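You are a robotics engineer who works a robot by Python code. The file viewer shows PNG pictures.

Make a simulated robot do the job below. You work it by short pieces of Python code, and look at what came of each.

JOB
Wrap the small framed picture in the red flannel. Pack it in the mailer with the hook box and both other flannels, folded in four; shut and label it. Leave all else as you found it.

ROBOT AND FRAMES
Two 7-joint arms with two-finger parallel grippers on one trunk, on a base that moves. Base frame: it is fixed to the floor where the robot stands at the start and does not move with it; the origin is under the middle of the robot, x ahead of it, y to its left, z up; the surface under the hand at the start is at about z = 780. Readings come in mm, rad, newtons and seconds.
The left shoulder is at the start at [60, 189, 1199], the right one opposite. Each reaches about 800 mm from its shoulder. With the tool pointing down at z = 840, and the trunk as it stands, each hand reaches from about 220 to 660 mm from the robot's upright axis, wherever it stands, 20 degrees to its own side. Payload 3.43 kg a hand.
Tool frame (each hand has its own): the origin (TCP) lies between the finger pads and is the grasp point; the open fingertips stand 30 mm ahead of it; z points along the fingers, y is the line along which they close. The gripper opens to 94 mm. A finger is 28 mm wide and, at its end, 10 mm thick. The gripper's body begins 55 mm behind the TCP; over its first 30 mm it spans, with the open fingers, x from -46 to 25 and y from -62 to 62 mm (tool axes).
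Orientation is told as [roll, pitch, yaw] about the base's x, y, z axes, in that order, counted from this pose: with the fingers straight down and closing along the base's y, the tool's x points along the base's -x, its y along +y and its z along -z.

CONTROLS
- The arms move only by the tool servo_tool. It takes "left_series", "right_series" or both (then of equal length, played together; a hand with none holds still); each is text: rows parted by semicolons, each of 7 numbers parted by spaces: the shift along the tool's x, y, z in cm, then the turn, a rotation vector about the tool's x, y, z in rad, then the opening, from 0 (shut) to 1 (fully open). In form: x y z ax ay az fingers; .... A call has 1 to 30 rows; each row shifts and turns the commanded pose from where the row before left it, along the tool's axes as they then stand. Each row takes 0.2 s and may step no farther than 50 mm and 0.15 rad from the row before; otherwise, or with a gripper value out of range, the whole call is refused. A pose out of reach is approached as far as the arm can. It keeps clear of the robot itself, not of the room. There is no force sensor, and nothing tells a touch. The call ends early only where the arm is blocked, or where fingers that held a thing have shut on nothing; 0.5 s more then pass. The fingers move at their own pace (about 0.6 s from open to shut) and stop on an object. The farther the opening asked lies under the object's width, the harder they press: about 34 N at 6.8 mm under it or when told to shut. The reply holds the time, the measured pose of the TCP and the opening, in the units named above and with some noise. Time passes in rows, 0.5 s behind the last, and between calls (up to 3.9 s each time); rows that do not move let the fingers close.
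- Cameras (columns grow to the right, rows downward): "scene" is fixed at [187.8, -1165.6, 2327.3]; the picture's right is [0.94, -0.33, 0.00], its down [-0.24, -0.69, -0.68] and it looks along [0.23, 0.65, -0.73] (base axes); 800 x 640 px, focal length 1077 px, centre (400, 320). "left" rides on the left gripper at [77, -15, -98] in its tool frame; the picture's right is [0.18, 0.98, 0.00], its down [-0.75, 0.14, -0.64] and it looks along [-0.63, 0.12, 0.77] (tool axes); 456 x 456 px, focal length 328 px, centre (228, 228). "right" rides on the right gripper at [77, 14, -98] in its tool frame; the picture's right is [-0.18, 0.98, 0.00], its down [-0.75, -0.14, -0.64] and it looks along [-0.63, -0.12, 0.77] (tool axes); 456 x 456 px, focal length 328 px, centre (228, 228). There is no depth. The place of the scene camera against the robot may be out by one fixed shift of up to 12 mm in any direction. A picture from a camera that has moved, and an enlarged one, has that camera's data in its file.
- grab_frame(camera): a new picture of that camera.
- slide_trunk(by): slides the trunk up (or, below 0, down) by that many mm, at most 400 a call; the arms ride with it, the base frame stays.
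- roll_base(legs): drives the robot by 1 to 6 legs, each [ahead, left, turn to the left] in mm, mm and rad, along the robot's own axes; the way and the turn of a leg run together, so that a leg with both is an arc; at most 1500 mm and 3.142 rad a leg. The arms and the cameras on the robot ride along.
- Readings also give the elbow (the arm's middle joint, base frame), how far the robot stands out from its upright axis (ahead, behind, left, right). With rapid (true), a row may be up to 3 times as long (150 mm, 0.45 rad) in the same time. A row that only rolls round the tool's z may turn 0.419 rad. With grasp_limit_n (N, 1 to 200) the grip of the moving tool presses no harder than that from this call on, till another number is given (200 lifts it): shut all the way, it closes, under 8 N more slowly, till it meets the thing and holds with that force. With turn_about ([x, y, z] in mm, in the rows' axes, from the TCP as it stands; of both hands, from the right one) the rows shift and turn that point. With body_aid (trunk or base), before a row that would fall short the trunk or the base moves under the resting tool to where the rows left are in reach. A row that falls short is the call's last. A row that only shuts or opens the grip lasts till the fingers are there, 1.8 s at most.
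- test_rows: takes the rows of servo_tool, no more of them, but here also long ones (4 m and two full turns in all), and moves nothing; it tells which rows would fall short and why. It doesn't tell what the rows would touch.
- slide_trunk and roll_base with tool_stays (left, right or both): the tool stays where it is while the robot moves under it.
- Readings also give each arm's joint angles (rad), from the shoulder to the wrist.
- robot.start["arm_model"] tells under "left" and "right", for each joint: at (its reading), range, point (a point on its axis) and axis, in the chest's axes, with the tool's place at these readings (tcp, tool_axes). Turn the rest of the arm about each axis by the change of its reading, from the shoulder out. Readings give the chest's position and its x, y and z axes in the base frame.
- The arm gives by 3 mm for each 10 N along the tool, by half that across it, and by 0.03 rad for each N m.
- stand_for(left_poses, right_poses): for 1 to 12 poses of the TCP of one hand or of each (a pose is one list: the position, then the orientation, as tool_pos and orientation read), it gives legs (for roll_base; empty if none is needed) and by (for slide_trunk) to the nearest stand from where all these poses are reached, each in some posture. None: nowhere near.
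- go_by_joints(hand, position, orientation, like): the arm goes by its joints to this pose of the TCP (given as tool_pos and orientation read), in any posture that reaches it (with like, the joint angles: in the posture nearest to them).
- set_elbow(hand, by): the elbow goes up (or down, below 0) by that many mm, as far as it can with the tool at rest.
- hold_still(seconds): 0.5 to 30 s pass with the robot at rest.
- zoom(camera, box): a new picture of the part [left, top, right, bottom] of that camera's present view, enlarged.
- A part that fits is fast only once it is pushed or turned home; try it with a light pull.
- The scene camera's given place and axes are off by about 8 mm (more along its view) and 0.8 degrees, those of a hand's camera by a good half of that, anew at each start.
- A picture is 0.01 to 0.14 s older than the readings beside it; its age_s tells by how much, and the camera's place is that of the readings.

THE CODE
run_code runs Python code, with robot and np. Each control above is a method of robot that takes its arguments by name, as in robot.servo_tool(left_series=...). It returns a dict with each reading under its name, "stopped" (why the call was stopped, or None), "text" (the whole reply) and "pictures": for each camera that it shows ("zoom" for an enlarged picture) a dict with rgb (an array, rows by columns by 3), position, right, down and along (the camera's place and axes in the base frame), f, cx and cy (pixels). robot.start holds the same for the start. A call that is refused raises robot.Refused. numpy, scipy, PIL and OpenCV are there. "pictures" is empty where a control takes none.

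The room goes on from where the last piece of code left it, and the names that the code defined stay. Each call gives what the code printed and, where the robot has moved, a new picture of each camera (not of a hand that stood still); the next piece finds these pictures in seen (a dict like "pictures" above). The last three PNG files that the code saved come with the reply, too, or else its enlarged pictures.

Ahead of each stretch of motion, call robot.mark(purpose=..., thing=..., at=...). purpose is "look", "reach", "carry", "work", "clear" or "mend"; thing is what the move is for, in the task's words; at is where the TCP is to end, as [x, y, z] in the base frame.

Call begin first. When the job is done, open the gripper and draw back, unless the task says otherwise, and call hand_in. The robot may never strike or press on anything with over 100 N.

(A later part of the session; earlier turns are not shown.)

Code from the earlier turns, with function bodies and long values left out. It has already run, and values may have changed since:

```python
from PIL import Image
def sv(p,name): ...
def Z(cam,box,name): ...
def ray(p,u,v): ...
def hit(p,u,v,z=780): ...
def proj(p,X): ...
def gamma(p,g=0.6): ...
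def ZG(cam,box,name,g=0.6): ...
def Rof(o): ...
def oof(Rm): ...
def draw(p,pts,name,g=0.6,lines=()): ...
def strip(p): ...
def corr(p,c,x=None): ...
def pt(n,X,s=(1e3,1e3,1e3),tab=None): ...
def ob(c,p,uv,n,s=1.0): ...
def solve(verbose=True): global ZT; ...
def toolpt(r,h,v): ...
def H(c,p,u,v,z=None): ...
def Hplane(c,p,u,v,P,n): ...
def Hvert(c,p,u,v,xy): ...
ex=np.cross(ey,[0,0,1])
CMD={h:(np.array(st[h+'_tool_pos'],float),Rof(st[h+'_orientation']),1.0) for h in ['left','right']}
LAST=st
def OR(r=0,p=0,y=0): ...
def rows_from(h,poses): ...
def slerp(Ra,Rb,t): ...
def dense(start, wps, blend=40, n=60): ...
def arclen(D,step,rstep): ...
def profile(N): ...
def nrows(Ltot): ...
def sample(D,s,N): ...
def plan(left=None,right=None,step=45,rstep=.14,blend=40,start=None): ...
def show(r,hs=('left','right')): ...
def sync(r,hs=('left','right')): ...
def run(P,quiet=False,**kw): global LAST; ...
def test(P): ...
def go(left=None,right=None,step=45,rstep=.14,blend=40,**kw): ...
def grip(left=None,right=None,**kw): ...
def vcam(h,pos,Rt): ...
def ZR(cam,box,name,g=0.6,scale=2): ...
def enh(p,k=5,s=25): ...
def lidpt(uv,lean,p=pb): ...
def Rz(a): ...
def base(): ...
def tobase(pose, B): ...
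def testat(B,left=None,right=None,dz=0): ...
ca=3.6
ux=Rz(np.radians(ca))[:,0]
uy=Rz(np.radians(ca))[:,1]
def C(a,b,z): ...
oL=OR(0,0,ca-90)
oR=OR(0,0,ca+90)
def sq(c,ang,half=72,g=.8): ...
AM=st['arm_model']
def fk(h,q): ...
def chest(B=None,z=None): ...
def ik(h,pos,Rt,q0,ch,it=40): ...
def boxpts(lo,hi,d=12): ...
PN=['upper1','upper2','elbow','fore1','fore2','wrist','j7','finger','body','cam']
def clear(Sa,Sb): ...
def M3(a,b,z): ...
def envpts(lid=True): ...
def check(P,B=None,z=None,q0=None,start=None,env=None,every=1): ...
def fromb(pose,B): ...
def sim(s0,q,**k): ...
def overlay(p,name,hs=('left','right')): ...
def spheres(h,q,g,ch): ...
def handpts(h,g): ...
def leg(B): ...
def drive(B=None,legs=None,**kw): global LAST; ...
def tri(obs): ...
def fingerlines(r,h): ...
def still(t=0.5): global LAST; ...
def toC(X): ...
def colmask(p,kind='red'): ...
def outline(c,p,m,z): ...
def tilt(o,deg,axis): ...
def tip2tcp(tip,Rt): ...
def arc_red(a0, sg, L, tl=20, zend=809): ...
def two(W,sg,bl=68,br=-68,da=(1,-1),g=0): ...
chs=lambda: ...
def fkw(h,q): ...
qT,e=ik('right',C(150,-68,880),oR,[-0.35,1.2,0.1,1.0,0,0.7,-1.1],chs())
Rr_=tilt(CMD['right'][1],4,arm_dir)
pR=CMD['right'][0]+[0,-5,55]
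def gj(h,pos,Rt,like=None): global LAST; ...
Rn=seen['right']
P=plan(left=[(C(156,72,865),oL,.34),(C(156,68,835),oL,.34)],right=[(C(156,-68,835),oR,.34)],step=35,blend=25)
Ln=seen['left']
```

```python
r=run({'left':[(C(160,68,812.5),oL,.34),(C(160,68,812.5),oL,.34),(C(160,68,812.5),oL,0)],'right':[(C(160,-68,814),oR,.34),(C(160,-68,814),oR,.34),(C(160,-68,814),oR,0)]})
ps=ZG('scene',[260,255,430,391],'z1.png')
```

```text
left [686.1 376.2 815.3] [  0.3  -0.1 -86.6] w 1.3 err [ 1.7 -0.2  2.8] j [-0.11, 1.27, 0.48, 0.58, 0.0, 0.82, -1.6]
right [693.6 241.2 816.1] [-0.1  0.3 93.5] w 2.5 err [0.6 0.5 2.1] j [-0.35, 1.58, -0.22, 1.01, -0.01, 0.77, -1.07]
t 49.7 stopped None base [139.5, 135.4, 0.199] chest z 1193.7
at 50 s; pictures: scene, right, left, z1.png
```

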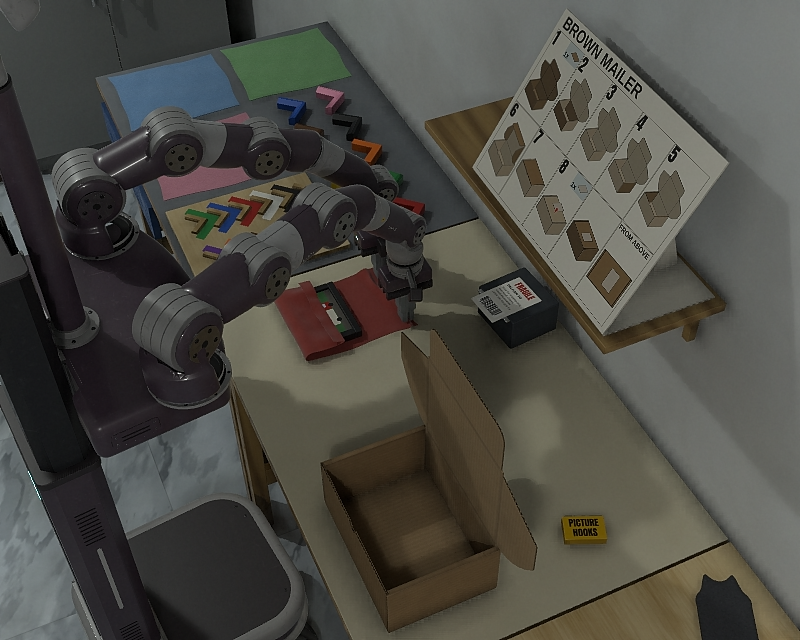

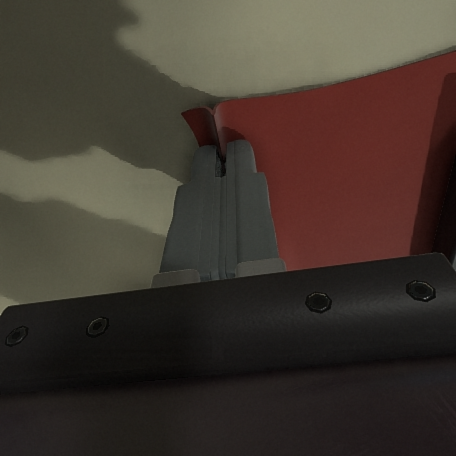

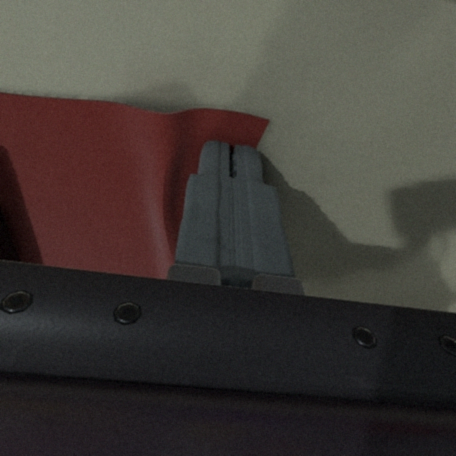

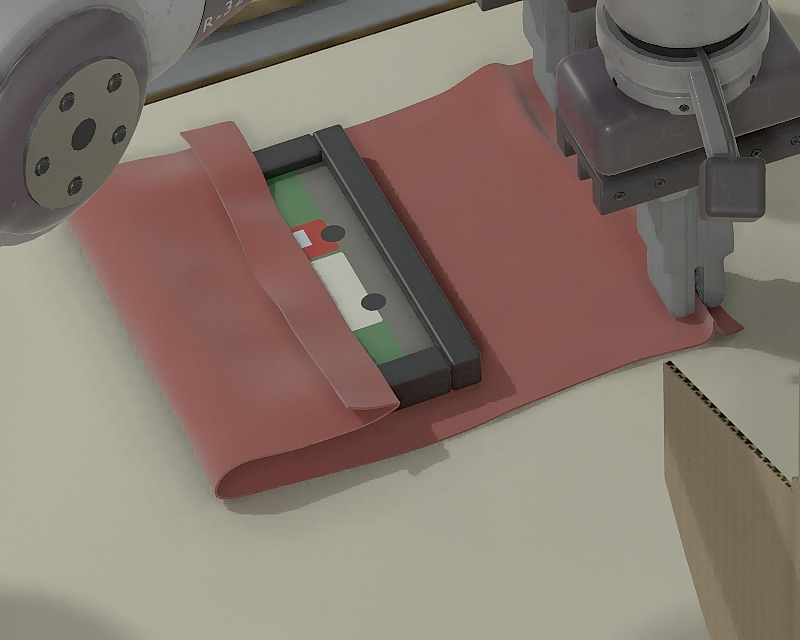

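```python
robot.mark(purpose='mend',thing='red flannel',at=C(152,68,813).tolist())
r=run({'left':[(C(160,68,822),oL,0),(C(156,68,830),oL,.2),(C(153,68,830),oL,.45)]})
Ln=seen['left']=robot.grab_frame(camera='left')['pictures']['left']
ZG('left',[100,60,340,300],'z1.png')
```

```text
left [677.5 376.1 829.9] [ -0.1  -0.1 -86.6] w 42.1 err [ 0.1  0.1 -0.1] j [-0.11, 1.17, 0.53, 0.65, 0.0, 0.79, -1.6]
t 50.6 stopped None base [139.5, 135.4, 0.199] chest z 1193.6
at 51 s; pictures: scene, left, z1.png
```

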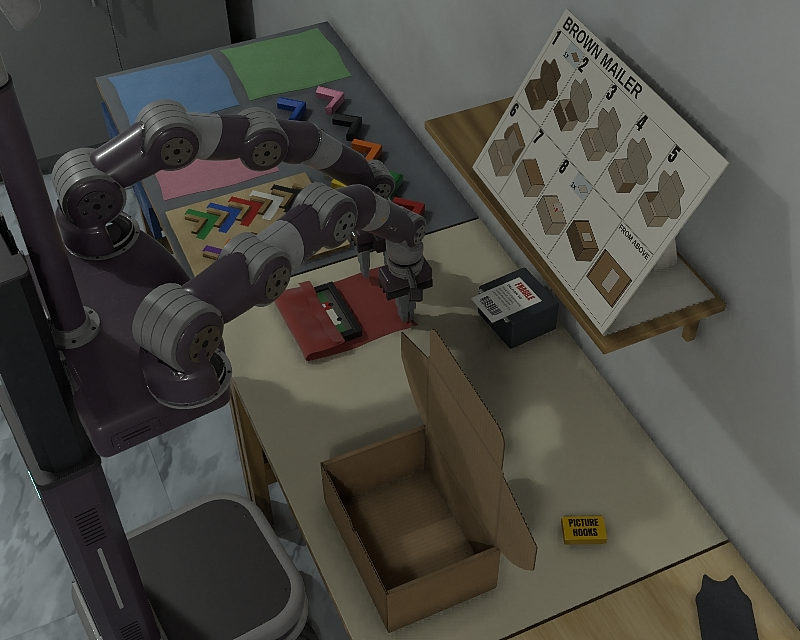

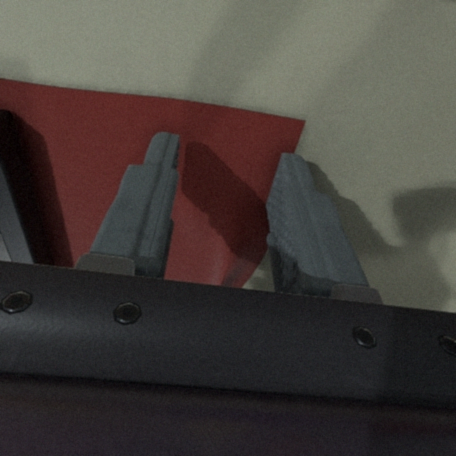

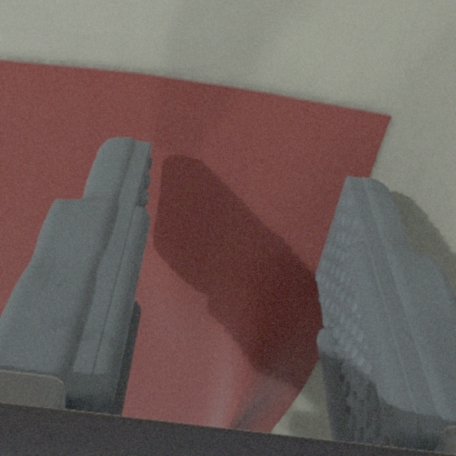

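```python
e1=toC(H('left',Ln,305,120,786)); e2=toC(H('left',Ln,291,153,786)); print(e1,e2)
aL=e2[0]-6-21
r=run({'left':[(C(aL,68,818),oL,.45),(C(aL,68,811),oL,.45),(C(aL,68,811),oL,.45),(C(aL,68,811),oL,.45),(C(aL,68,811),oL,0)]})
ZG('left',[100,60,340,300],'z1.png')
```

```text
[184.2  93.1 786. ] [182.9  76.5 786. ]
left [682.2 376.2 815.2] [  0.4   0.  -86.6] w 4.0 err [1.8 0.  4.2] j [-0.11, 1.24, 0.49, 0.6, 0.0, 0.8, -1.6]
t 56.5 stopped None base [139.5, 135.4, 0.199] chest z 1193.7
at 57 s; pictures: scene, left, z1.png
```

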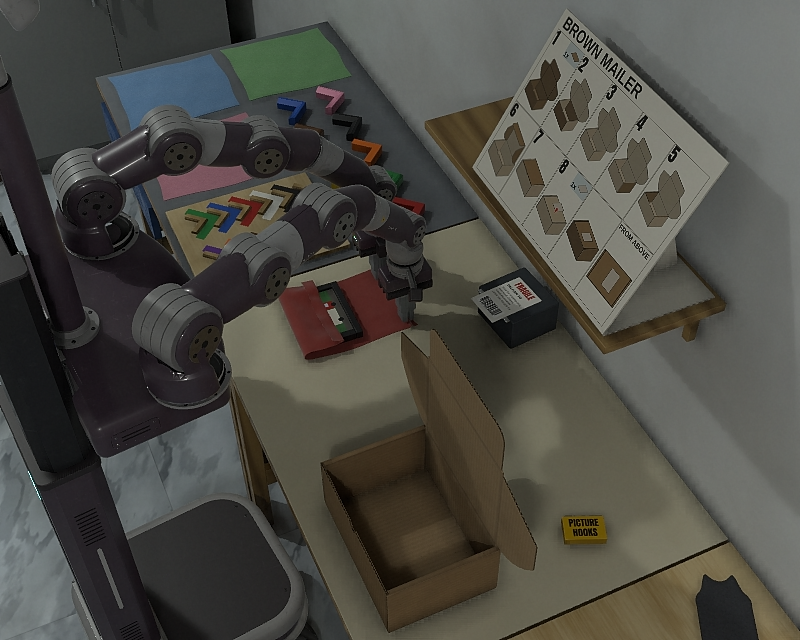

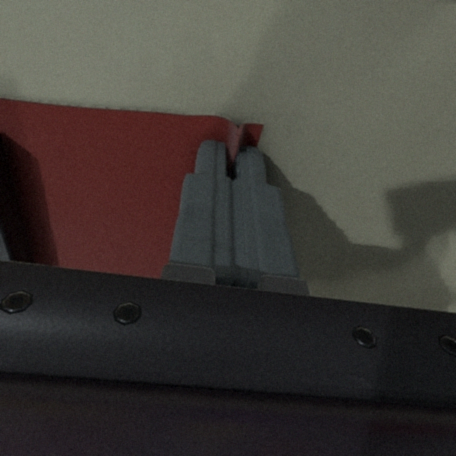

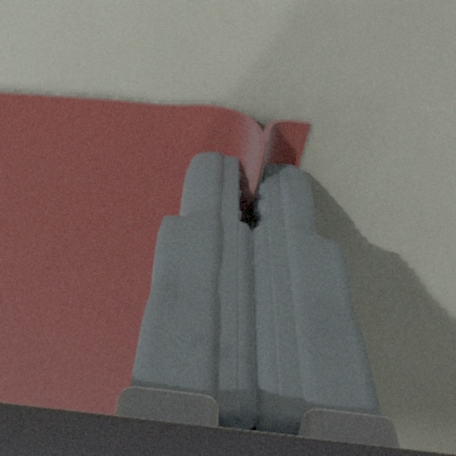

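```python
ps=ZG('scene',[260,255,430,391],'z1.png')
Rn=robot.grab_frame(camera='right')['pictures']['right']; Ln=seen['left']
Image.fromarray(np.hstack([gamma(Rn),gamma(Ln)])).save('z2.png')
```

```text
at 57 s; pictures: z1.png, z2.png
```

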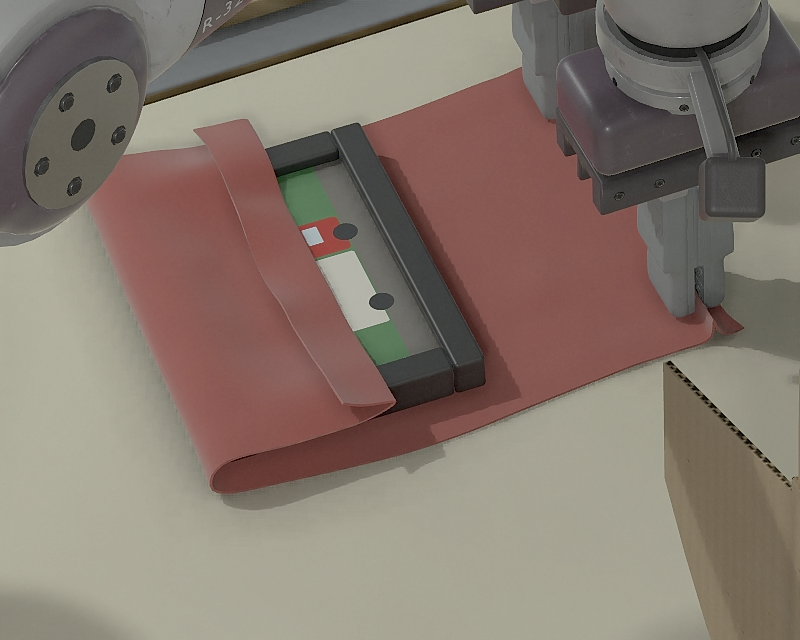

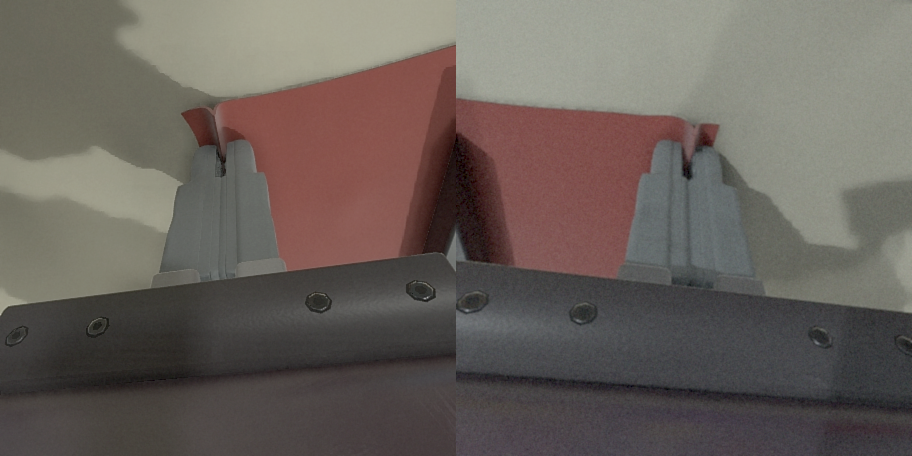

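```python
print('scene',[toC(H('scene',ps,*uv,800)) for uv in [(360,123),(484,353)]],'fold',toC(H('scene',ps,213,487,790)),'hem',toC(H('scene',ps,394,402,803)),toC(H('scene',ps,247,119,803)))
fr=[toC(H('right',Rn,*uv,787)) for uv in [(423,250),(455,143)]]; fl=[toC(H('left',Ln,*uv,787)) for uv in [(2,132),(40,262)]]; print(fr,fl)
print(toC(np.array(LAST['left_tool_pos'])),toC(np.array(LAST['right_tool_pos'])))
```

```text
scene [array([ 60.6,  68.3, 800. ]), array([ 59.2, -80.6, 800. ])] fold [-67.1 -97.5 790. ] hem [ 14.  -94.2 803. ] [ 15.5  87.2 803. ]
[array([ 67.1,  -2.6, 787. ]), array([ 65.6, -64.7, 787. ])] [array([ 66.1,  72.4, 787. ]), array([ 67.4,  -3.3, 787. ])]
[157.8  67.9 815.2] [160.7 -67.4 816.1]
at 57 s; pictures: none, as the robot has not moved
```

```python
W=arc_red(66,-1,93.5,tl=0,zend=811); W=[(a,z+2,t) for a,z,t in W[:-1]]+[W[-1]]
Lw,Rw=two(W,-1,da=(-0.5,0.5))
P=plan(left=Lw,right=Rw,step=22,blend=15); check(P); test(P)
robot.mark(purpose='work',thing='red flannel',at=Lw[-1][0].tolist())
r=run(P)
```

```text
13 rows {'arms': (33, 0, 'wrist', 'wrist'), 'envleft': (337, 9, 'wrist', 'lid'), 'lowleft': (878, 0, 'body'), 'envright': (145, 7, 'cam', 'lid'), 'lowright': (880, 0, 'body')}
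13 rows: every row is in reach
left [515.6 365.8 841.6] [  0.   -0.1 -86.6] w 2.2 err [-0.1 -0.   0.6] j [-0.1, 0.54, 1.03, 1.27, 0.0, 0.3, -1.61]
right [525.9 230.  840.7] [ 0.2  0.1 93.5] w 2.5 err [ 0.6 -0.1 -0.3] j [-0.55, 1.1, 0.02, 1.79, 0.0, 0.23, -0.88]
t 59.5 stopped None base [139.5, 135.4, 0.199] chest z 1193.7
at 60 s; pictures: scene, right, left
```

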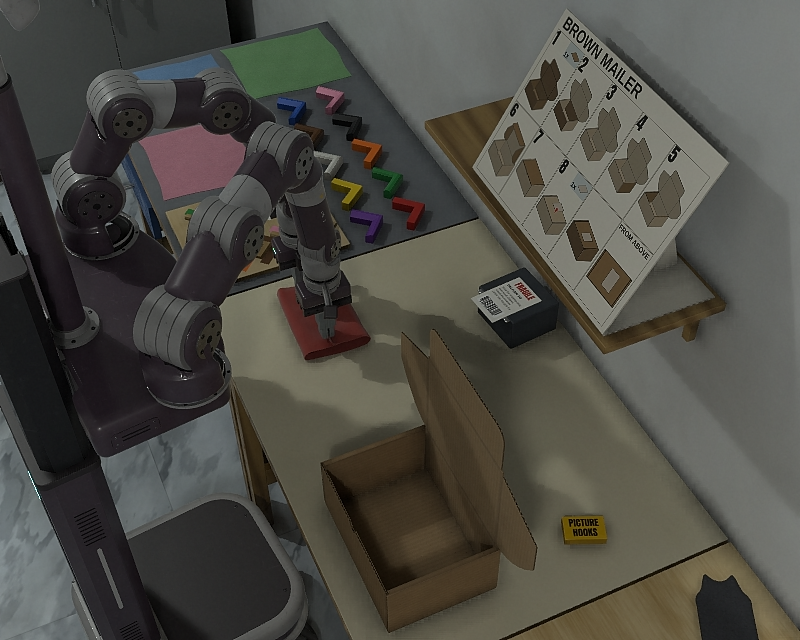

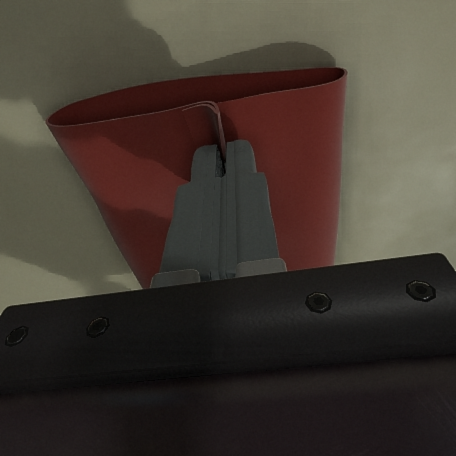

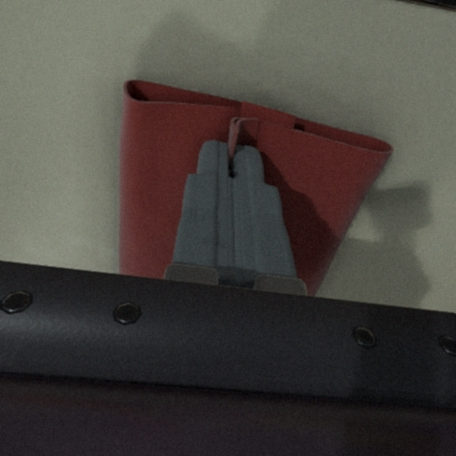

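```python
cl,cr=CMD['left'],CMD['right']
robot.mark(purpose='clear',thing='red flannel',at=(cl[0]+[0,0,50]).tolist())
P={h:[(c[0]-ux*5,c[1],.25),(c[0]-ux*10+[0,0,2],c[1],.35),(c[0]-ux*12+[0,0,12],c[1],.4),(c[0]-ux*14+[0,0,35],c[1],.5),(c[0]-ux*14+[0,0,55],c[1],.6)] for h,c in (('left',cl),('right',cr))}
r=run(P)
ps=ZG('scene',[255,265,395,377],'z1.png')
```

```text
left [501.2 365.6 896.4] [  0.1  -0.2 -86.6] w 56.2 err [-0.6  0.7  0.4] j [-0.1, 0.33, 1.03, 1.43, 0.01, 0.35, -1.62]
right [511.6 229.1 896. ] [ 0.1 -0.1 93.4] w 56.5 err [ 0.3 -0.2  0. ] j [-0.57, 0.93, 0.02, 1.92, 0.01, 0.27, -0.87]
t 61.6 stopped None base [139.5, 135.4, 0.199] chest z 1193.7
at 62 s; pictures: scene, right, left, z1.png
```

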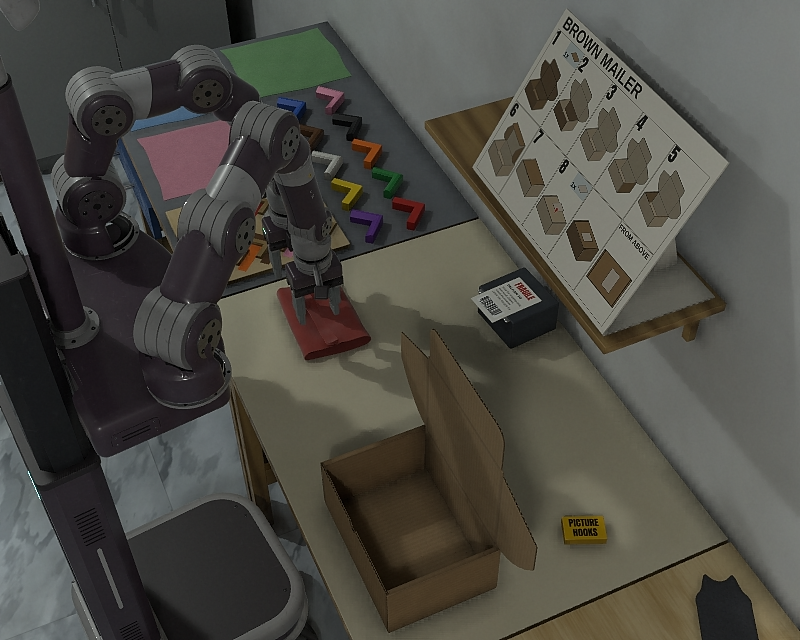

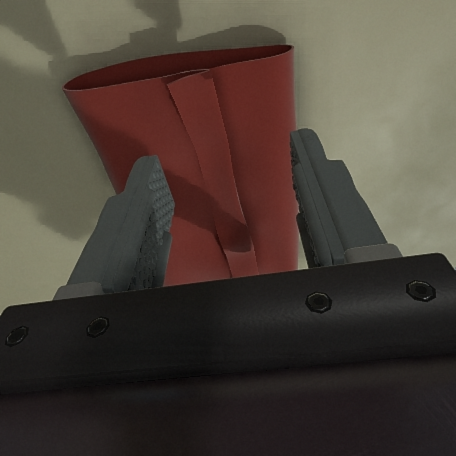

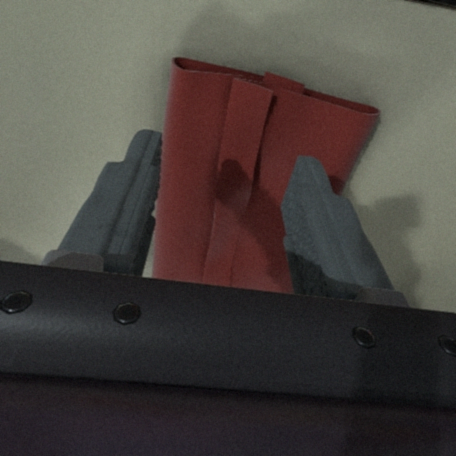

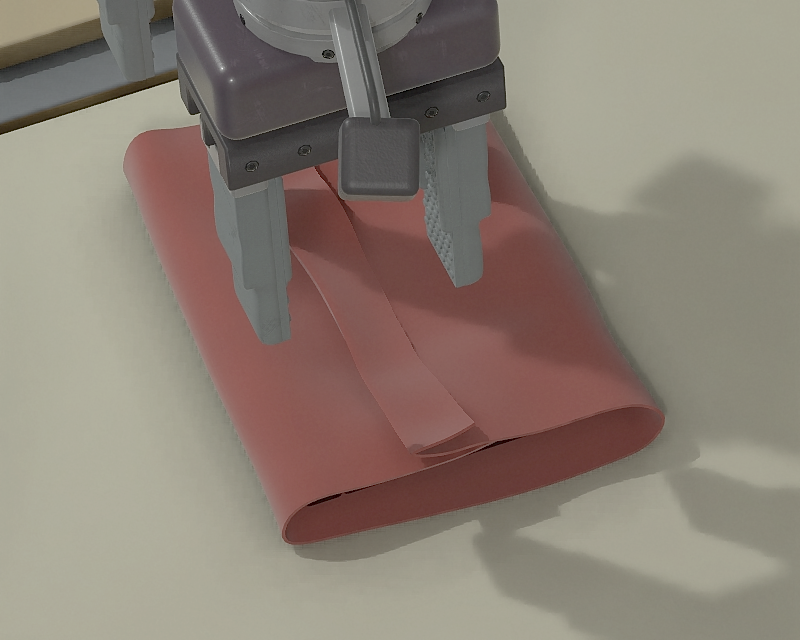

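```python
Rn=seen['right'];Ln=seen['left']
print('right',[toC(H('right',Rn,*uv,795)) for uv in [(64,89),(293,46),(298,270),(112,185)]])
print('left',[toC(H('left',Ln,*uv,795)) for uv in [(174,58),(381,111),(153,277),(340,193)]])
print('scene',[toC(H('scene',ps,*uv,793)) for uv in [(283,533),(664,418),(123,168)]])
Cb=C(8,-2,0)
def sq(c,ang,half=74,g=.7,lean=(0,0)):
    d=Rz(np.radians(ang))[:,0]; n=np.cross([0,0,1],d); c=np.array(c,float)
    Rl_=tilt(OR(0,0,ang),-lean[0],n); Rr_=tilt(OR(0,0,ang+180),lean[1],n)
    return (tip2tcp(c-half*d-[0,0,30],Rl_),Rl_,g),(tip2tcp(c+half*d-[0,0,30],Rr_),Rr_,g)
for lean in [(0,0),(5,0),(10,0)]:
  for B in [None,(150,70,np.radians(15)),(170,40,np.radians(25))]:
    S=[sq(Cb+[0,0,z],a,h_,lean=lean) for z,a,h_ in [(896,ca-60,85),(880,ca,92),(816,ca,92),(816,ca,72),(835,ca-20,72),(850,ca-90,72)]]
    P=plan(left=[s[0] for s in S],right=[s[1] for s in S]); print(lean,B,end=' '); check(P,B=B,every=2)
```

```text
right [array([ 69.8, -99.6, 795. ]), array([-63., -97., 795.]), array([-56.5,  83. , 795. ]), array([ 69.5, -32.3, 795. ])]
left [array([-57.3,  94.1, 795. ]), array([ 69.6,  87.1, 795. ]), array([-62.6, -91.4, 795. ]), array([ 68.8,  25.7, 795. ])]
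scene [array([-69., -99., 793.]), array([  68.3, -101.1,  793. ]), array([-62.7,  87.6, 793. ])]
(0, 0) None 25 rows {'arms': (15, 12, 'fore1', 'elbow'), 'envleft': (285, 12, 'wrist', 'lid'), 'lowleft': (872, 12, 'body'), 'envright': (139, 2, 'cam', 'lid'), 'lowright': (872, 12, 'body')}
(0, 0) (150, 70, np.float64(0.2617993877991494)) 25 rows {'arms': (17, 18, 'wrist', 'wrist'), 'envleft': (284, 12, 'wrist', 'lid'), 'lowleft': (872, 12, 'body'), 'envright': (139, 2, 'cam', 'lid'), 'lowright': (872, 12, 'body')}
(0, 0) (170, 40, np.float64(0.4363323129985824)) 25 rows {'arms': (17, 18, 'wrist', 'wrist'), 'envleft': (284, 12, 'wrist', 'lid'), 'lowleft': (872, 12, 'body'), 'envright': (139, 2, 'cam', 'lid'), 'lowright': (872, 12, 'body')}
(5, 0) None 25 rows {'arms': (14, 12, 'fore1', 'elbow'), 'envleft': (289, 12, 'body', 'lid'), 'lowleft': (869, 12, 'body'), 'envright': (139, 2, 'cam', 'lid'), 'lowright': (872, 12, 'body')}
(5, 0) (150, 70, np.float64(0.2617993877991494)) 25 rows {'arms': (35, 18, 'body', 'body'), 'envleft': (289, 12, 'body', 'lid'), 'lowleft': (869, 12, 'body'), 'envright': (139, 2, 'cam', 'lid'), 'lowright': (872, 12, 'body')}
(5, 0) (170, 40, np.float64(0.4363323129985824)) 25 rows {'arms': (35, 18, 'body', 'body'), 'envleft': (289, 12, 'body', 'lid'), 'lowleft': (869, 12, 'body'), 'envright': (139, 2, 'cam', 'lid'), 'lowright': (872, 12, 'body')}
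(10, 0) None 26 rows {'arms': (42, 20, 'body', 'body'), 'envleft': (297, 12, 'body', 'lid'), 'lowleft': (876, 14, 'body'), 'envright': (140, 2, 'cam', 'lid'), 'lowright': (883, 14, 'body')}
(10, 0) (150, 70, np.float64(0.2617993877991494)) 26 rows {'arms': (42, 20, 'body', 'body'), 'envleft': (297, 12, 'body', 'lid'), 'lowleft': (876, 14, 'body'), 'envright': (140, 2, 'cam', 'lid'), 'lowright': (883, 14, 'body')}
(10, 0) (170, 40, np.float64(0.4363323129985824)) 26 rows {'arms': (42, 20, 'body', 'body'), 'envleft': (297, 12, 'body', 'lid'), 'lowleft': (876, 14, 'body'), 'envright': (140, 2, 'cam', 'lid'), 'lowright': (883, 14, 'body')}
at 62 s; pictures: none, as the robot has not moved
```

```python
def ik3(h,pos,Rt,q0,ch,j3):
    rg=AM[h]['range']; old=list(rg[2]); rg[2]=[j3,j3]; q0=np.array(q0,float); q0[2]=j3
    q,e=ik(h,pos,Rt,q0,ch,80); rg[2]=old; return q,e
Cb=C(9,-3,0)
sl,sr=sq(Cb+[0,0,817],ca,72,.6,(4,4))
for dz in (0,80):
  ch=chest(None,1194+dz)
  qr,e=ik3('right',sr[0],sr[1],[-.5,1.1,0,1.7,0,.3,-2.4],ch,0.0); print('R',qr.round(2).tolist(),e)
  for j3 in (0,.3,.6,1.0,1.3):
    q,e=ik3('left',sl[0],sl[1],[-.3,.5,j3,1.8,0,.2,0.1],ch,j3); P_,A_,t,Rm=fk('left',q)
    print(dz,j3,q.round(2).tolist(),round(e),'elbow z',round(P_[3][2]),clear(spheres('left',q,.6,ch),spheres('right',qr,.6,ch)))
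```

```text
R [-0.51, 1.42, 0.0, 1.03, 0.06, 0.75, -2.54] 0.03960080963002241
0 0 [-0.35, 1.15, 0.0, 2.16, 0.06, -0.23, 0.15] 0 elbow z 100 (np.float64(2.688574549690145), 3, 3)
0 0.3 [-0.35, 0.98, 0.3, 1.98, 0.07, -0.19, 0.14] 0 elbow z 100 (np.float64(5.751408048985766), 3, 2)
0 0.6 [-0.35, 0.82, 0.6, 1.79, 0.11, -0.13, 0.1] 0 elbow z 100 (np.float64(6.959926428510599), 3, 2)
0 1.0 [-0.35, 0.59, 1.0, 1.5, 0.7, -0.02, -0.49] 0 elbow z 96 (np.float64(12.735607679702696), 3, 2)
0 1.3 [-0.35, 0.42, 1.3, 1.26, -0.15, 0.1, 0.36] 0 elbow z 88 (np.float64(21.67309361995666), 3, 2)
R [-0.51, 1.71, 0.0, 0.7, 0.06, 0.8, -2.54] 0.04266820481538514
80 0 [-0.35, 1.4, 0.0, 1.95, 0.05, -0.28, 0.16] 0 elbow z 19 (np.float64(0.7769232630559202), 3, 3)
80 0.3 [-0.35, 1.25, 0.3, 1.78, 0.06, -0.25, 0.16] 0 elbow z 20 (np.float64(4.916859121315852), 3, 3)
80 0.6 [-0.35, 1.09, 0.6, 1.58, 0.08, -0.19, 0.14] 0 elbow z 20 (np.float64(10.496220408068353), 3, 3)
80 1.0 [-0.35, 0.89, 1.0, 1.27, 0.19, -0.08, 0.02] 0 elbow z 18 (np.float64(14.722910974025737), 3, 2)
80 1.3 [-0.35, 0.75, 1.3, 0.99, -0.41, 0.04, 0.62] 0 elbow z 13 (np.float64(20.548366952779446), 3, 2)
at 62 s; pictures: none, as the robot has not moved
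```

```python
def pair(c,ang,hl,hr,g=.6):
    d=Rz(np.radians(ang))[:,0]; c=np.array(c,float); return (c-hl*d,OR(0,0,ang),g),(c+hr*d,OR(0,0,ang+180),g)
c0=(CMD['left'][0]+CMD['right'][0])/2
S=[]
for t in np.linspace(0,1,8)[1:]:
    S.append(pair(c0+(Cb+[0,0,870]-c0)*t,ca-90+90*t,68+(89-68)*min(1,1.5*t),68+(81-68)*min(1,1.5*t)))
S.append(pair(Cb+[0,0,845],ca,89,81))
P=plan(left=[s[0] for s in S],right=[s[1] for s in S],step=35,blend=15); check(P); test(P)
robot.mark(purpose='reach',thing='wrapped picture',at=pair(Cb+[0,0,817],ca,89,81)[0][0].tolist())
r=run(P)
def nowclear():
    ch=chs(); d,a,b=clear(*[spheres(h,LAST[h+'_joint angles'],LAST[h+'_gripper_width']/94,ch) for h in ('left','right')]); print('arm clearance',round(d),PN[a],PN[b])
nowclear()
```

```text
14 rows {'arms': (19, 13, 'fore1', 'elbow'), 'envleft': (286, 13, 'body', 'lid'), 'lowleft': (900, 13, 'body'), 'envright': (146, 1, 'cam', 'lid'), 'lowright': (900, 13, 'body')}
14 rows: every row is in reach
left [449.3 291.7 846.7] [-0.2 -0.1  3.4] w 56.2 err [-0.   1.2  1.7] j [-0.34, 0.37, 1.17, 1.46, 0.01, 0.13, 0.18]
right [618.8 301.6 845.2] [   0.2    0.  -176.4] w 56.5 err [-0.2  0.4  0.2] j [-0.53, 1.38, -0.12, 1.22, -0.0, 0.66, -2.47]
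t 65.5 stopped None base [139.5, 135.4, 0.199] chest z 1197.2
arm clearance 20 fore1 elbow
at 66 s; pictures: scene, right, left
```

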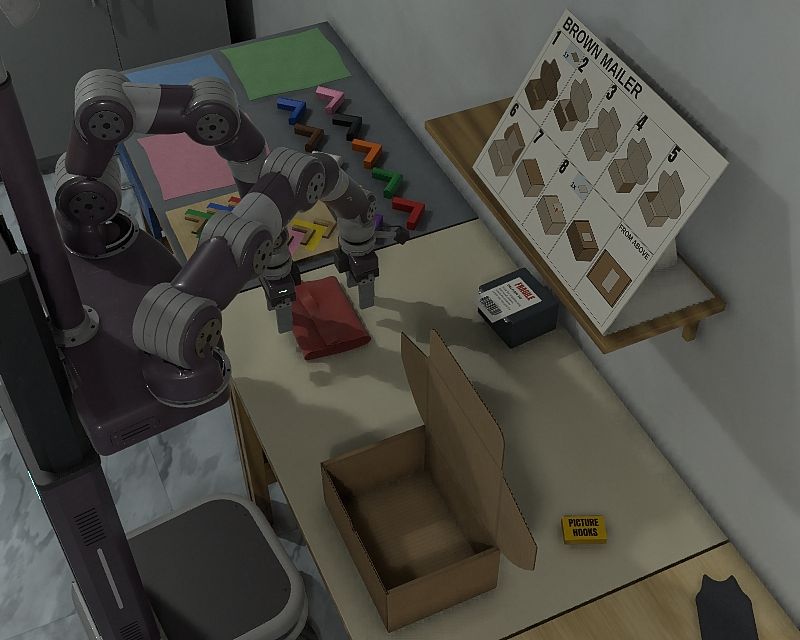

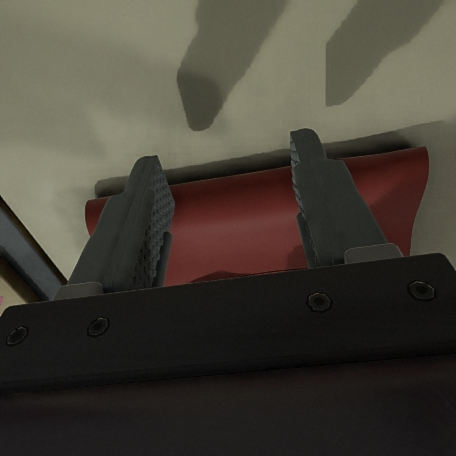

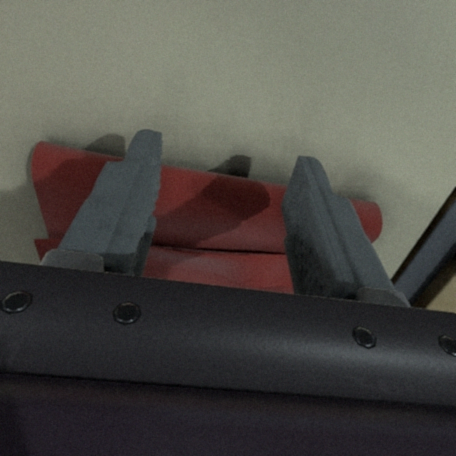

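```python
def pairz(c,ang,hl,hr,zl,zr,g=.6):
    a,b=pair(c,ang,hl,hr,g); a[0][2]=zl; b[0][2]=zr; return a,b
S=[pairz(Cb,ca,89,81,814.5,817.5)]
r=go(left=[s[0] for s in S],right=[s[1] for s in S],step=18)
e0={h:np.array(r[h+'_tool_pos'])-CMD[h][0] for h in CMD}
S=[pairz(Cb,ca,71,71,814.5,817.5)]
r=go(left=[s[0] for s in S],right=[s[1] for s in S],step=7)
def sqerr(ang):
    d=Rz(np.radians(ang))[:,0]; pl,pr=[np.array(LAST[h+'_tool_pos']) for h in ('left','right')]
    print('spacing measured %.1f commanded %.1f'%((pr-pl)@d,(CMD['right'][0]-CMD['left'][0])@d))
sqerr(ca); nowclear()
ps=ZG('scene',[255,265,395,377],'z1.png')
```

```text
left [449.2 291.2 814.9] [-0.2  0.   3.4] w 56.2 err [-0.1  0.7  0.4] j [-0.34, 0.49, 1.18, 1.38, 0.02, 0.09, 0.18]
right [618.5 301.7 818.3] [   0.2    0.  -176.4] w 56.5 err [-0.5  0.5  0.8] j [-0.53, 1.45, -0.11, 1.16, -0.0, 0.65, -2.47]
t 66.4 stopped None base [139.5, 135.4, 0.199] chest z 1197.2
left [464.5 292.8 815.2] [-0.2  0.3  3.4] w 56.2 err [-2.8  1.2  0.7] j [-0.32, 0.52, 1.15, 1.33, 0.02, 0.14, 0.17]
right [610.6 301.4 818.5] [   0.     0.4 -176.5] w 56.5 err [1.6 0.9 1. ] j [-0.54, 1.42, -0.1, 1.21, -0.01, 0.6, -2.45]
t 67.4 stopped None base [139.5, 135.4, 0.199] chest z 1197.2
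spacing measured 146.4 commanded 142.0
arm clearance 15 fore1 elbow
at 67 s; pictures: scene, right, left, z1.png
```

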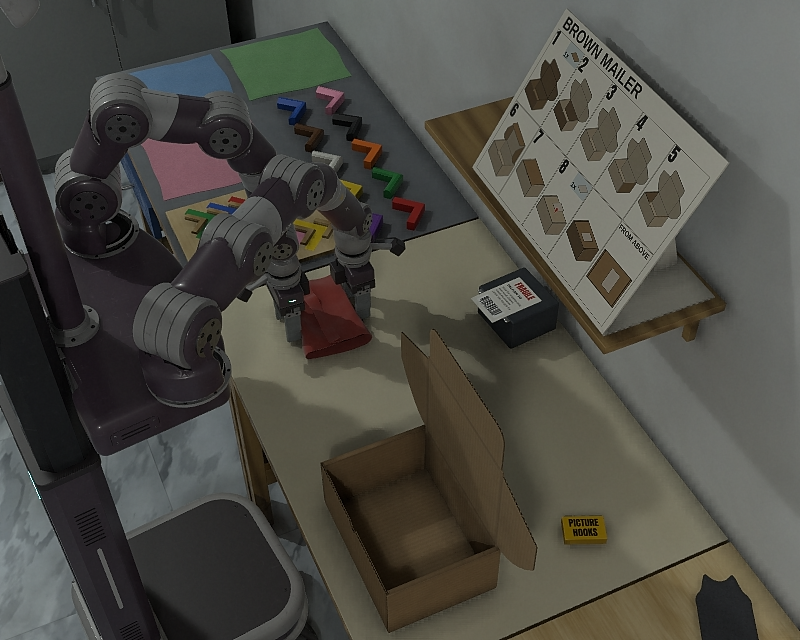

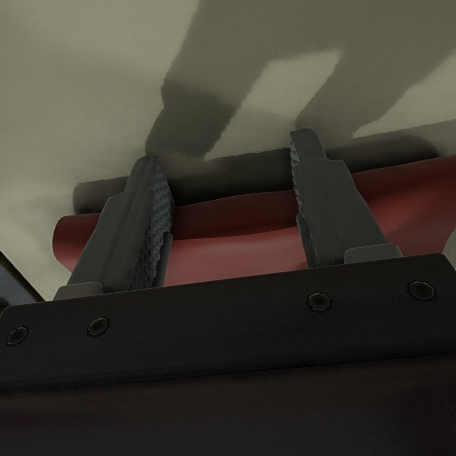

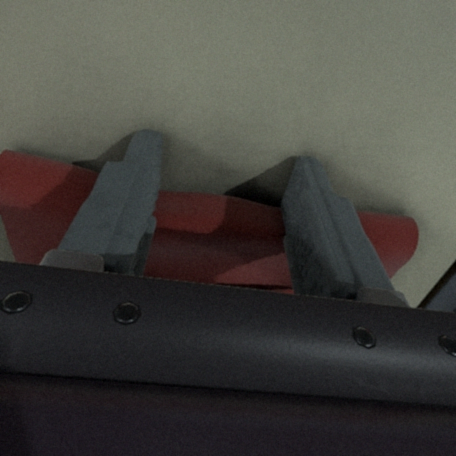

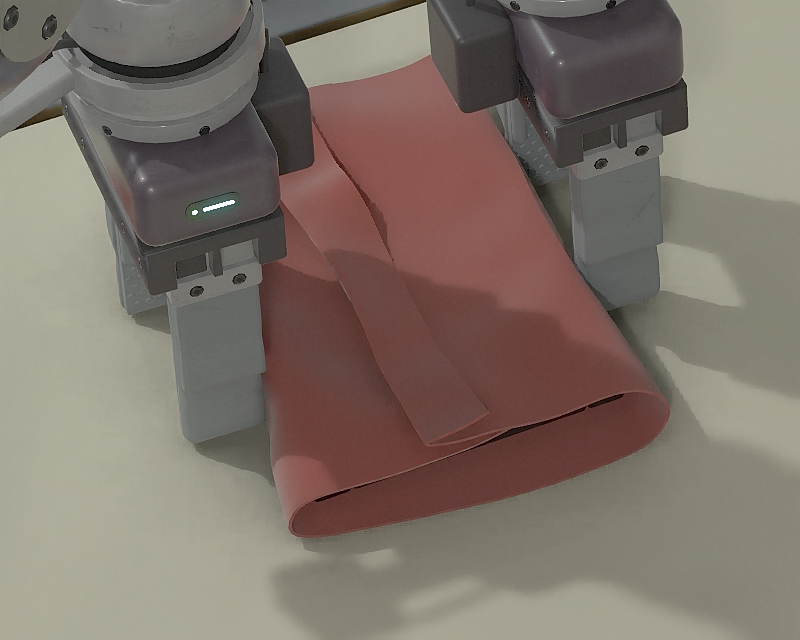

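```python
HL,HR=70.2,70.2
robot.mark(purpose='carry',thing='wrapped picture',at=(M3(-94,70,818)).tolist())
S=[pairz(Cb,ca,HL,HR,814.5+dz,817.5+dz) for dz in (0,0,3,9,15,18)]
r=run({'left':[s[0] for s in S],'right':[s[1] for s in S]}); sqerr(ca)
ps=ZG('scene',[255,265,395,377],'z1.png')
```

```text
left [464.5 293.  832.2] [-0.1  0.5  3.5] w 56.2 err [-3.6  1.3 -0.3] j [-0.32, 0.46, 1.14, 1.38, 0.01, 0.16, 0.17]
right [610.1 301.6 836.5] [  -0.1    0.6 -176.8] w 56.7 err [1.9 1.1 1. ] j [-0.54, 1.36, -0.09, 1.25, -0.01, 0.61, -2.44]
t 68.9 stopped None base [139.5, 135.4, 0.199] chest z 1197.2
spacing measured 145.9 commanded 140.4
at 69 s; pictures: scene, right, left, z1.png
```

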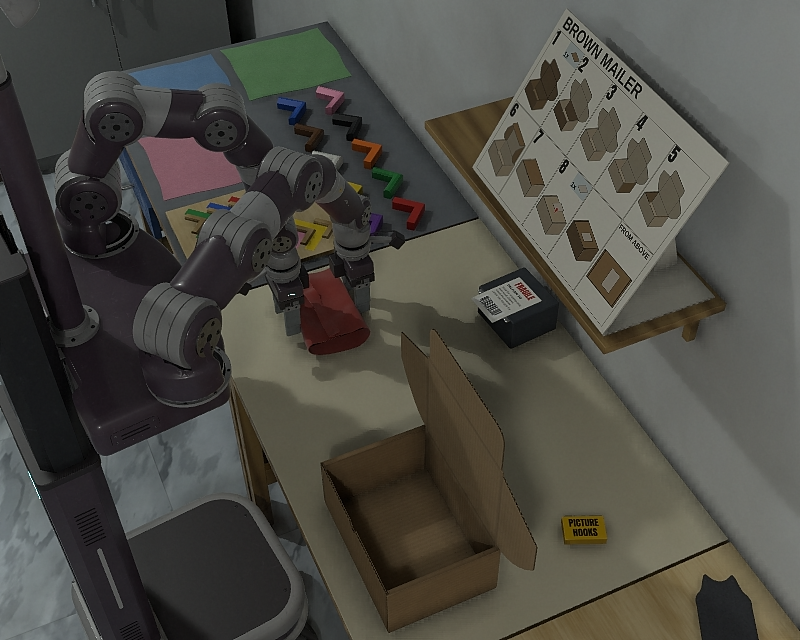

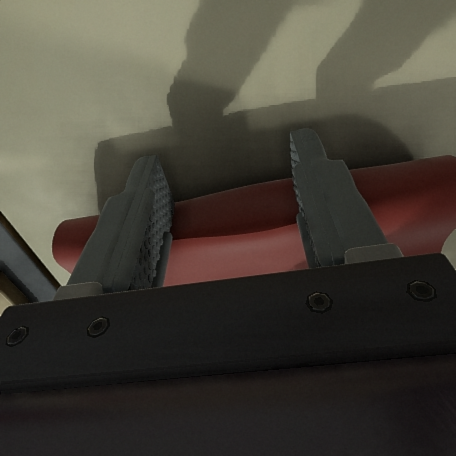

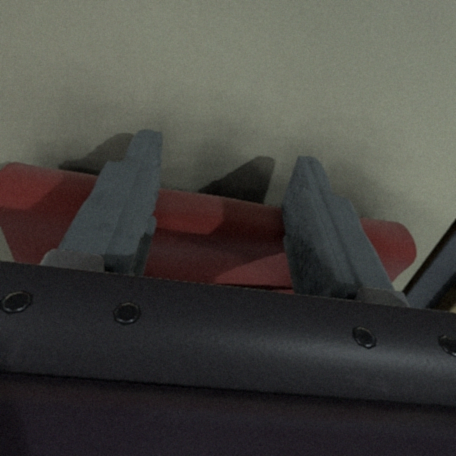

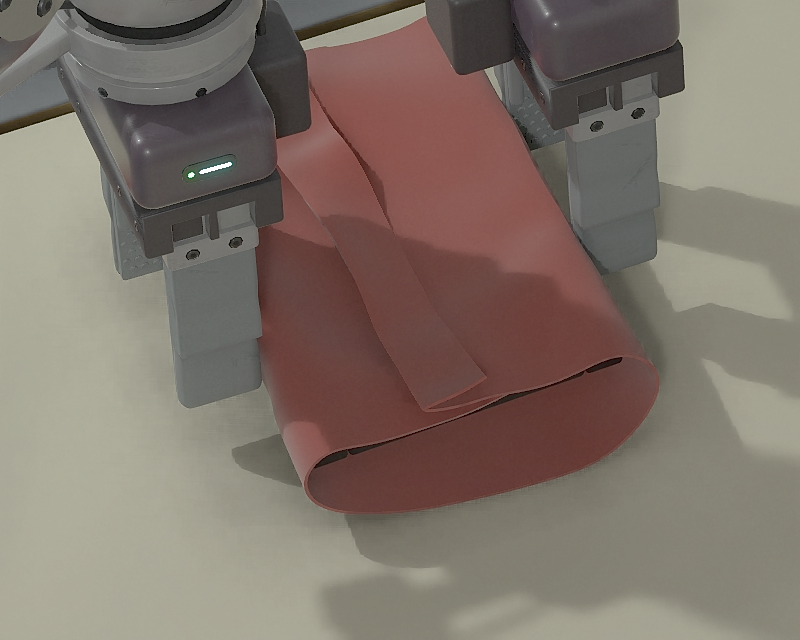

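```python
def smooth(N): 
    w=np.ones(N); w[0]=.35;w[1]=.75;w[-1]=.35;w[-2]=.75; return np.cumsum(w)/w.sum()
ANG=base()[2]*180/np.pi-90
u=smooth(17)
S=[pairz(Cb,ca+(ANG-ca)*t,HL,HR,832.5+12*t,835.5+10*t) for t in u]
P={'left':[s[0] for s in S],'right':[s[1] for s in S]}; check(P); test(P)
r=run(P); sqerr(ANG); nowclear()
ps=ZG('scene',[255,255,395,367],'z1.png')
```

```text
17 rows {'arms': (18, 0, 'fore1', 'elbow'), 'envleft': (282, 0, 'body', 'lid'), 'lowleft': (888, 0, 'body'), 'envright': (141, 16, 'cam', 'lid'), 'lowright': (891, 0, 'body')}
17 rows: every row is in reach
left [522.8 367.5 845. ] [ -0.1   0.3 -78.6] w 56.4 err [-1.5  2.6  0.5] j [-0.1, 0.55, 1.04, 1.22, -0.02, 0.33, -1.45]
right [551.6 224.1 846. ] [  0.2   0.5 100.7] w 56.7 err [-0.4 -3.2  0.5] j [-0.5, 1.08, 0.09, 1.68, -0.02, 0.3, -1.03]
t 73.1 stopped None base [139.5, 135.4, 0.199] chest z 1196.5
spacing measured 146.3 commanded 140.4
arm clearance 41 wrist wrist
at 73 s; pictures: scene, right, left, z1.png
```

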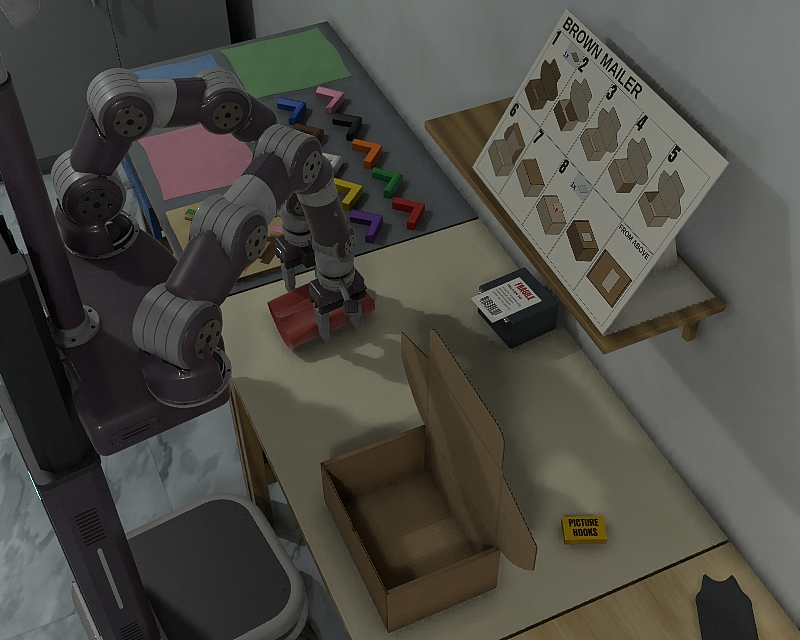

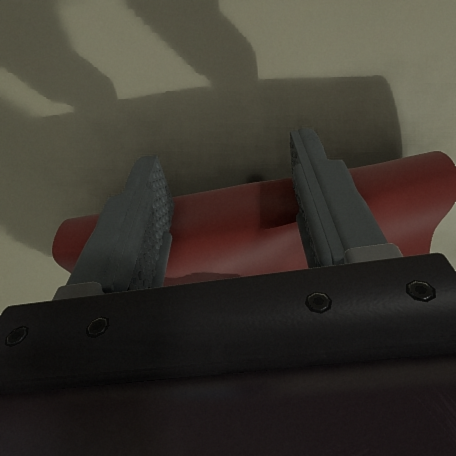

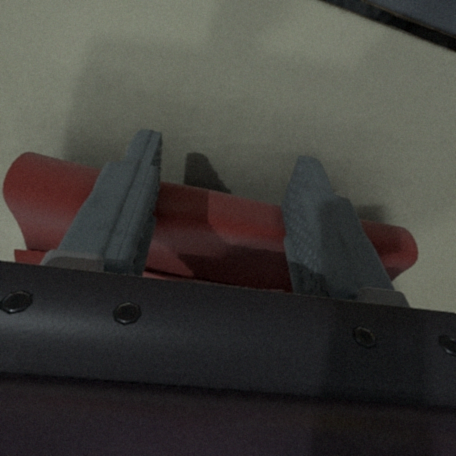

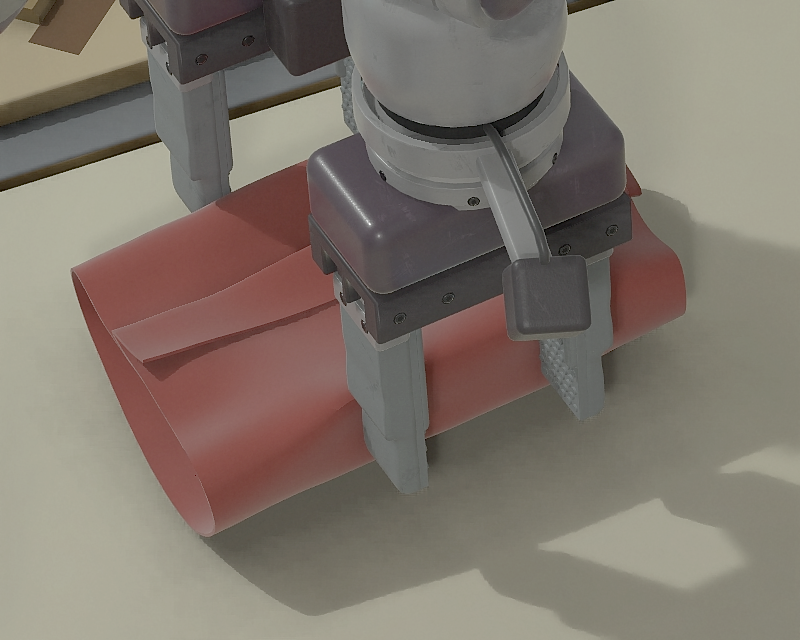

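```python
def trunk(by,**kw):
    global LAST
    old={h:np.array(LAST[h+'_tool_pos'])-CMD[h][0] for h in CMD}; z0=LAST['chest position'][2]
    r=robot.slide_trunk(by=by,**kw); LAST=r
    for h in CMD: CMD[h]=(CMD[h][0]+[0,0,r['chest position'][2]-z0],CMD[h][1],CMD[h][2])
    show(r); return r
def drive(B=None,legs=None,keep=True,**kw):
    global LAST
    b0=base(); r=robot.roll_base(legs=legs or [leg(B)],**kw); LAST=r; b1=base(); Rr=Rz(b1[2]-b0[2])
    for h in CMD:
        if kw.get('tool_stays') in (h,'both'): continue
        CMD[h]=(Rr@(CMD[h][0]-[b0[0],b0[1],0])+[b1[0],b1[1],0],Rr@CMD[h][1],CMD[h][2])
    show(r)
    if r['stopped']: print(r['text'])
    return r
def legs_via(Bs):
    out=[]; b=base()
    for B in Bs:
        th=(B[2]-b[2]+np.pi)%(2*np.pi)-np.pi; d=(Rz(-b[2])@[B[0]-b[0],B[1]-b[1],0])[:2]
        if abs(th)>1e-4: d=np.linalg.solve(np.array([[np.sin(th),-(1-np.cos(th))],[1-np.cos(th),np.sin(th)]])/th,d)
        out.append([float(d[0]),float(d[1]),float(th)]); b=np.array(B,float)
    return out
b=base(); cen=(CMD['left'][0]+CMD['right'][0])/2; loc=Rz(-b[2])@(cen-[b[0],b[1],0]); print(loc)
TH=np.arctan2(ex[1],ex[0]); print(np.degrees(TH))
def standfor(X,th): v=np.array(X)-Rz(th)@loc; return (v[0],v[1],th)
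Bs=[standfor(M3(-125,400,0),TH),standfor(M3(-122,12,0),TH)]; print(Bs)
r=trunk(135)
r=drive(legs=legs_via(Bs)); sqerr(np.degrees(base()[2])-90)
ps=ZG('scene',[300,350,560,640],'z1.png')
```

```text
[422.6  78.7 845. ]
5.016510491866547
[(np.float64(35.63526959951383), np.float64(27.251254498636882), np.float64(0.08755462504391147)), (np.float64(72.55158657405394), np.float64(-359.0001992734302), np.float64(0.08755462504391147))]
left [523.3 367.8 979.2] [  0.    0.2 -78.5] w 56.4 err [-1.   2.9 -0.2] j [-0.1, 0.55, 1.04, 1.23, -0.01, 0.33, -1.46]
right [552.5 224.6 979.9] [  0.3   0.5 100.9] w 56.7 err [ 0.5 -2.7 -0.5] j [-0.5, 1.09, 0.07, 1.69, -0.02, 0.3, -1.04]
t 75.3 stopped None base [139.5, 135.4, 0.199] chest z 1331.4
left [ 479.  -174.9  980.3] [ -0.2   0.  -85.1] w 56.4 err [2.5 4.3 0.9] j [-0.1, 0.55, 1.03, 1.23, -0.0, 0.34, -1.47]
right [ 490.  -321.   980.6] [ 0.4  0.6 94.5] w 56.5 err [ 0.3 -2.   0.2] j [-0.5, 1.09, 0.07, 1.69, -0.02, 0.3, -1.04]
t 95.2 stopped None base [69.8, -367.1, 0.094] chest z 1331.5
spacing measured 146.5 commanded 140.4
at 95 s; pictures: scene, right, left, z1.png
```

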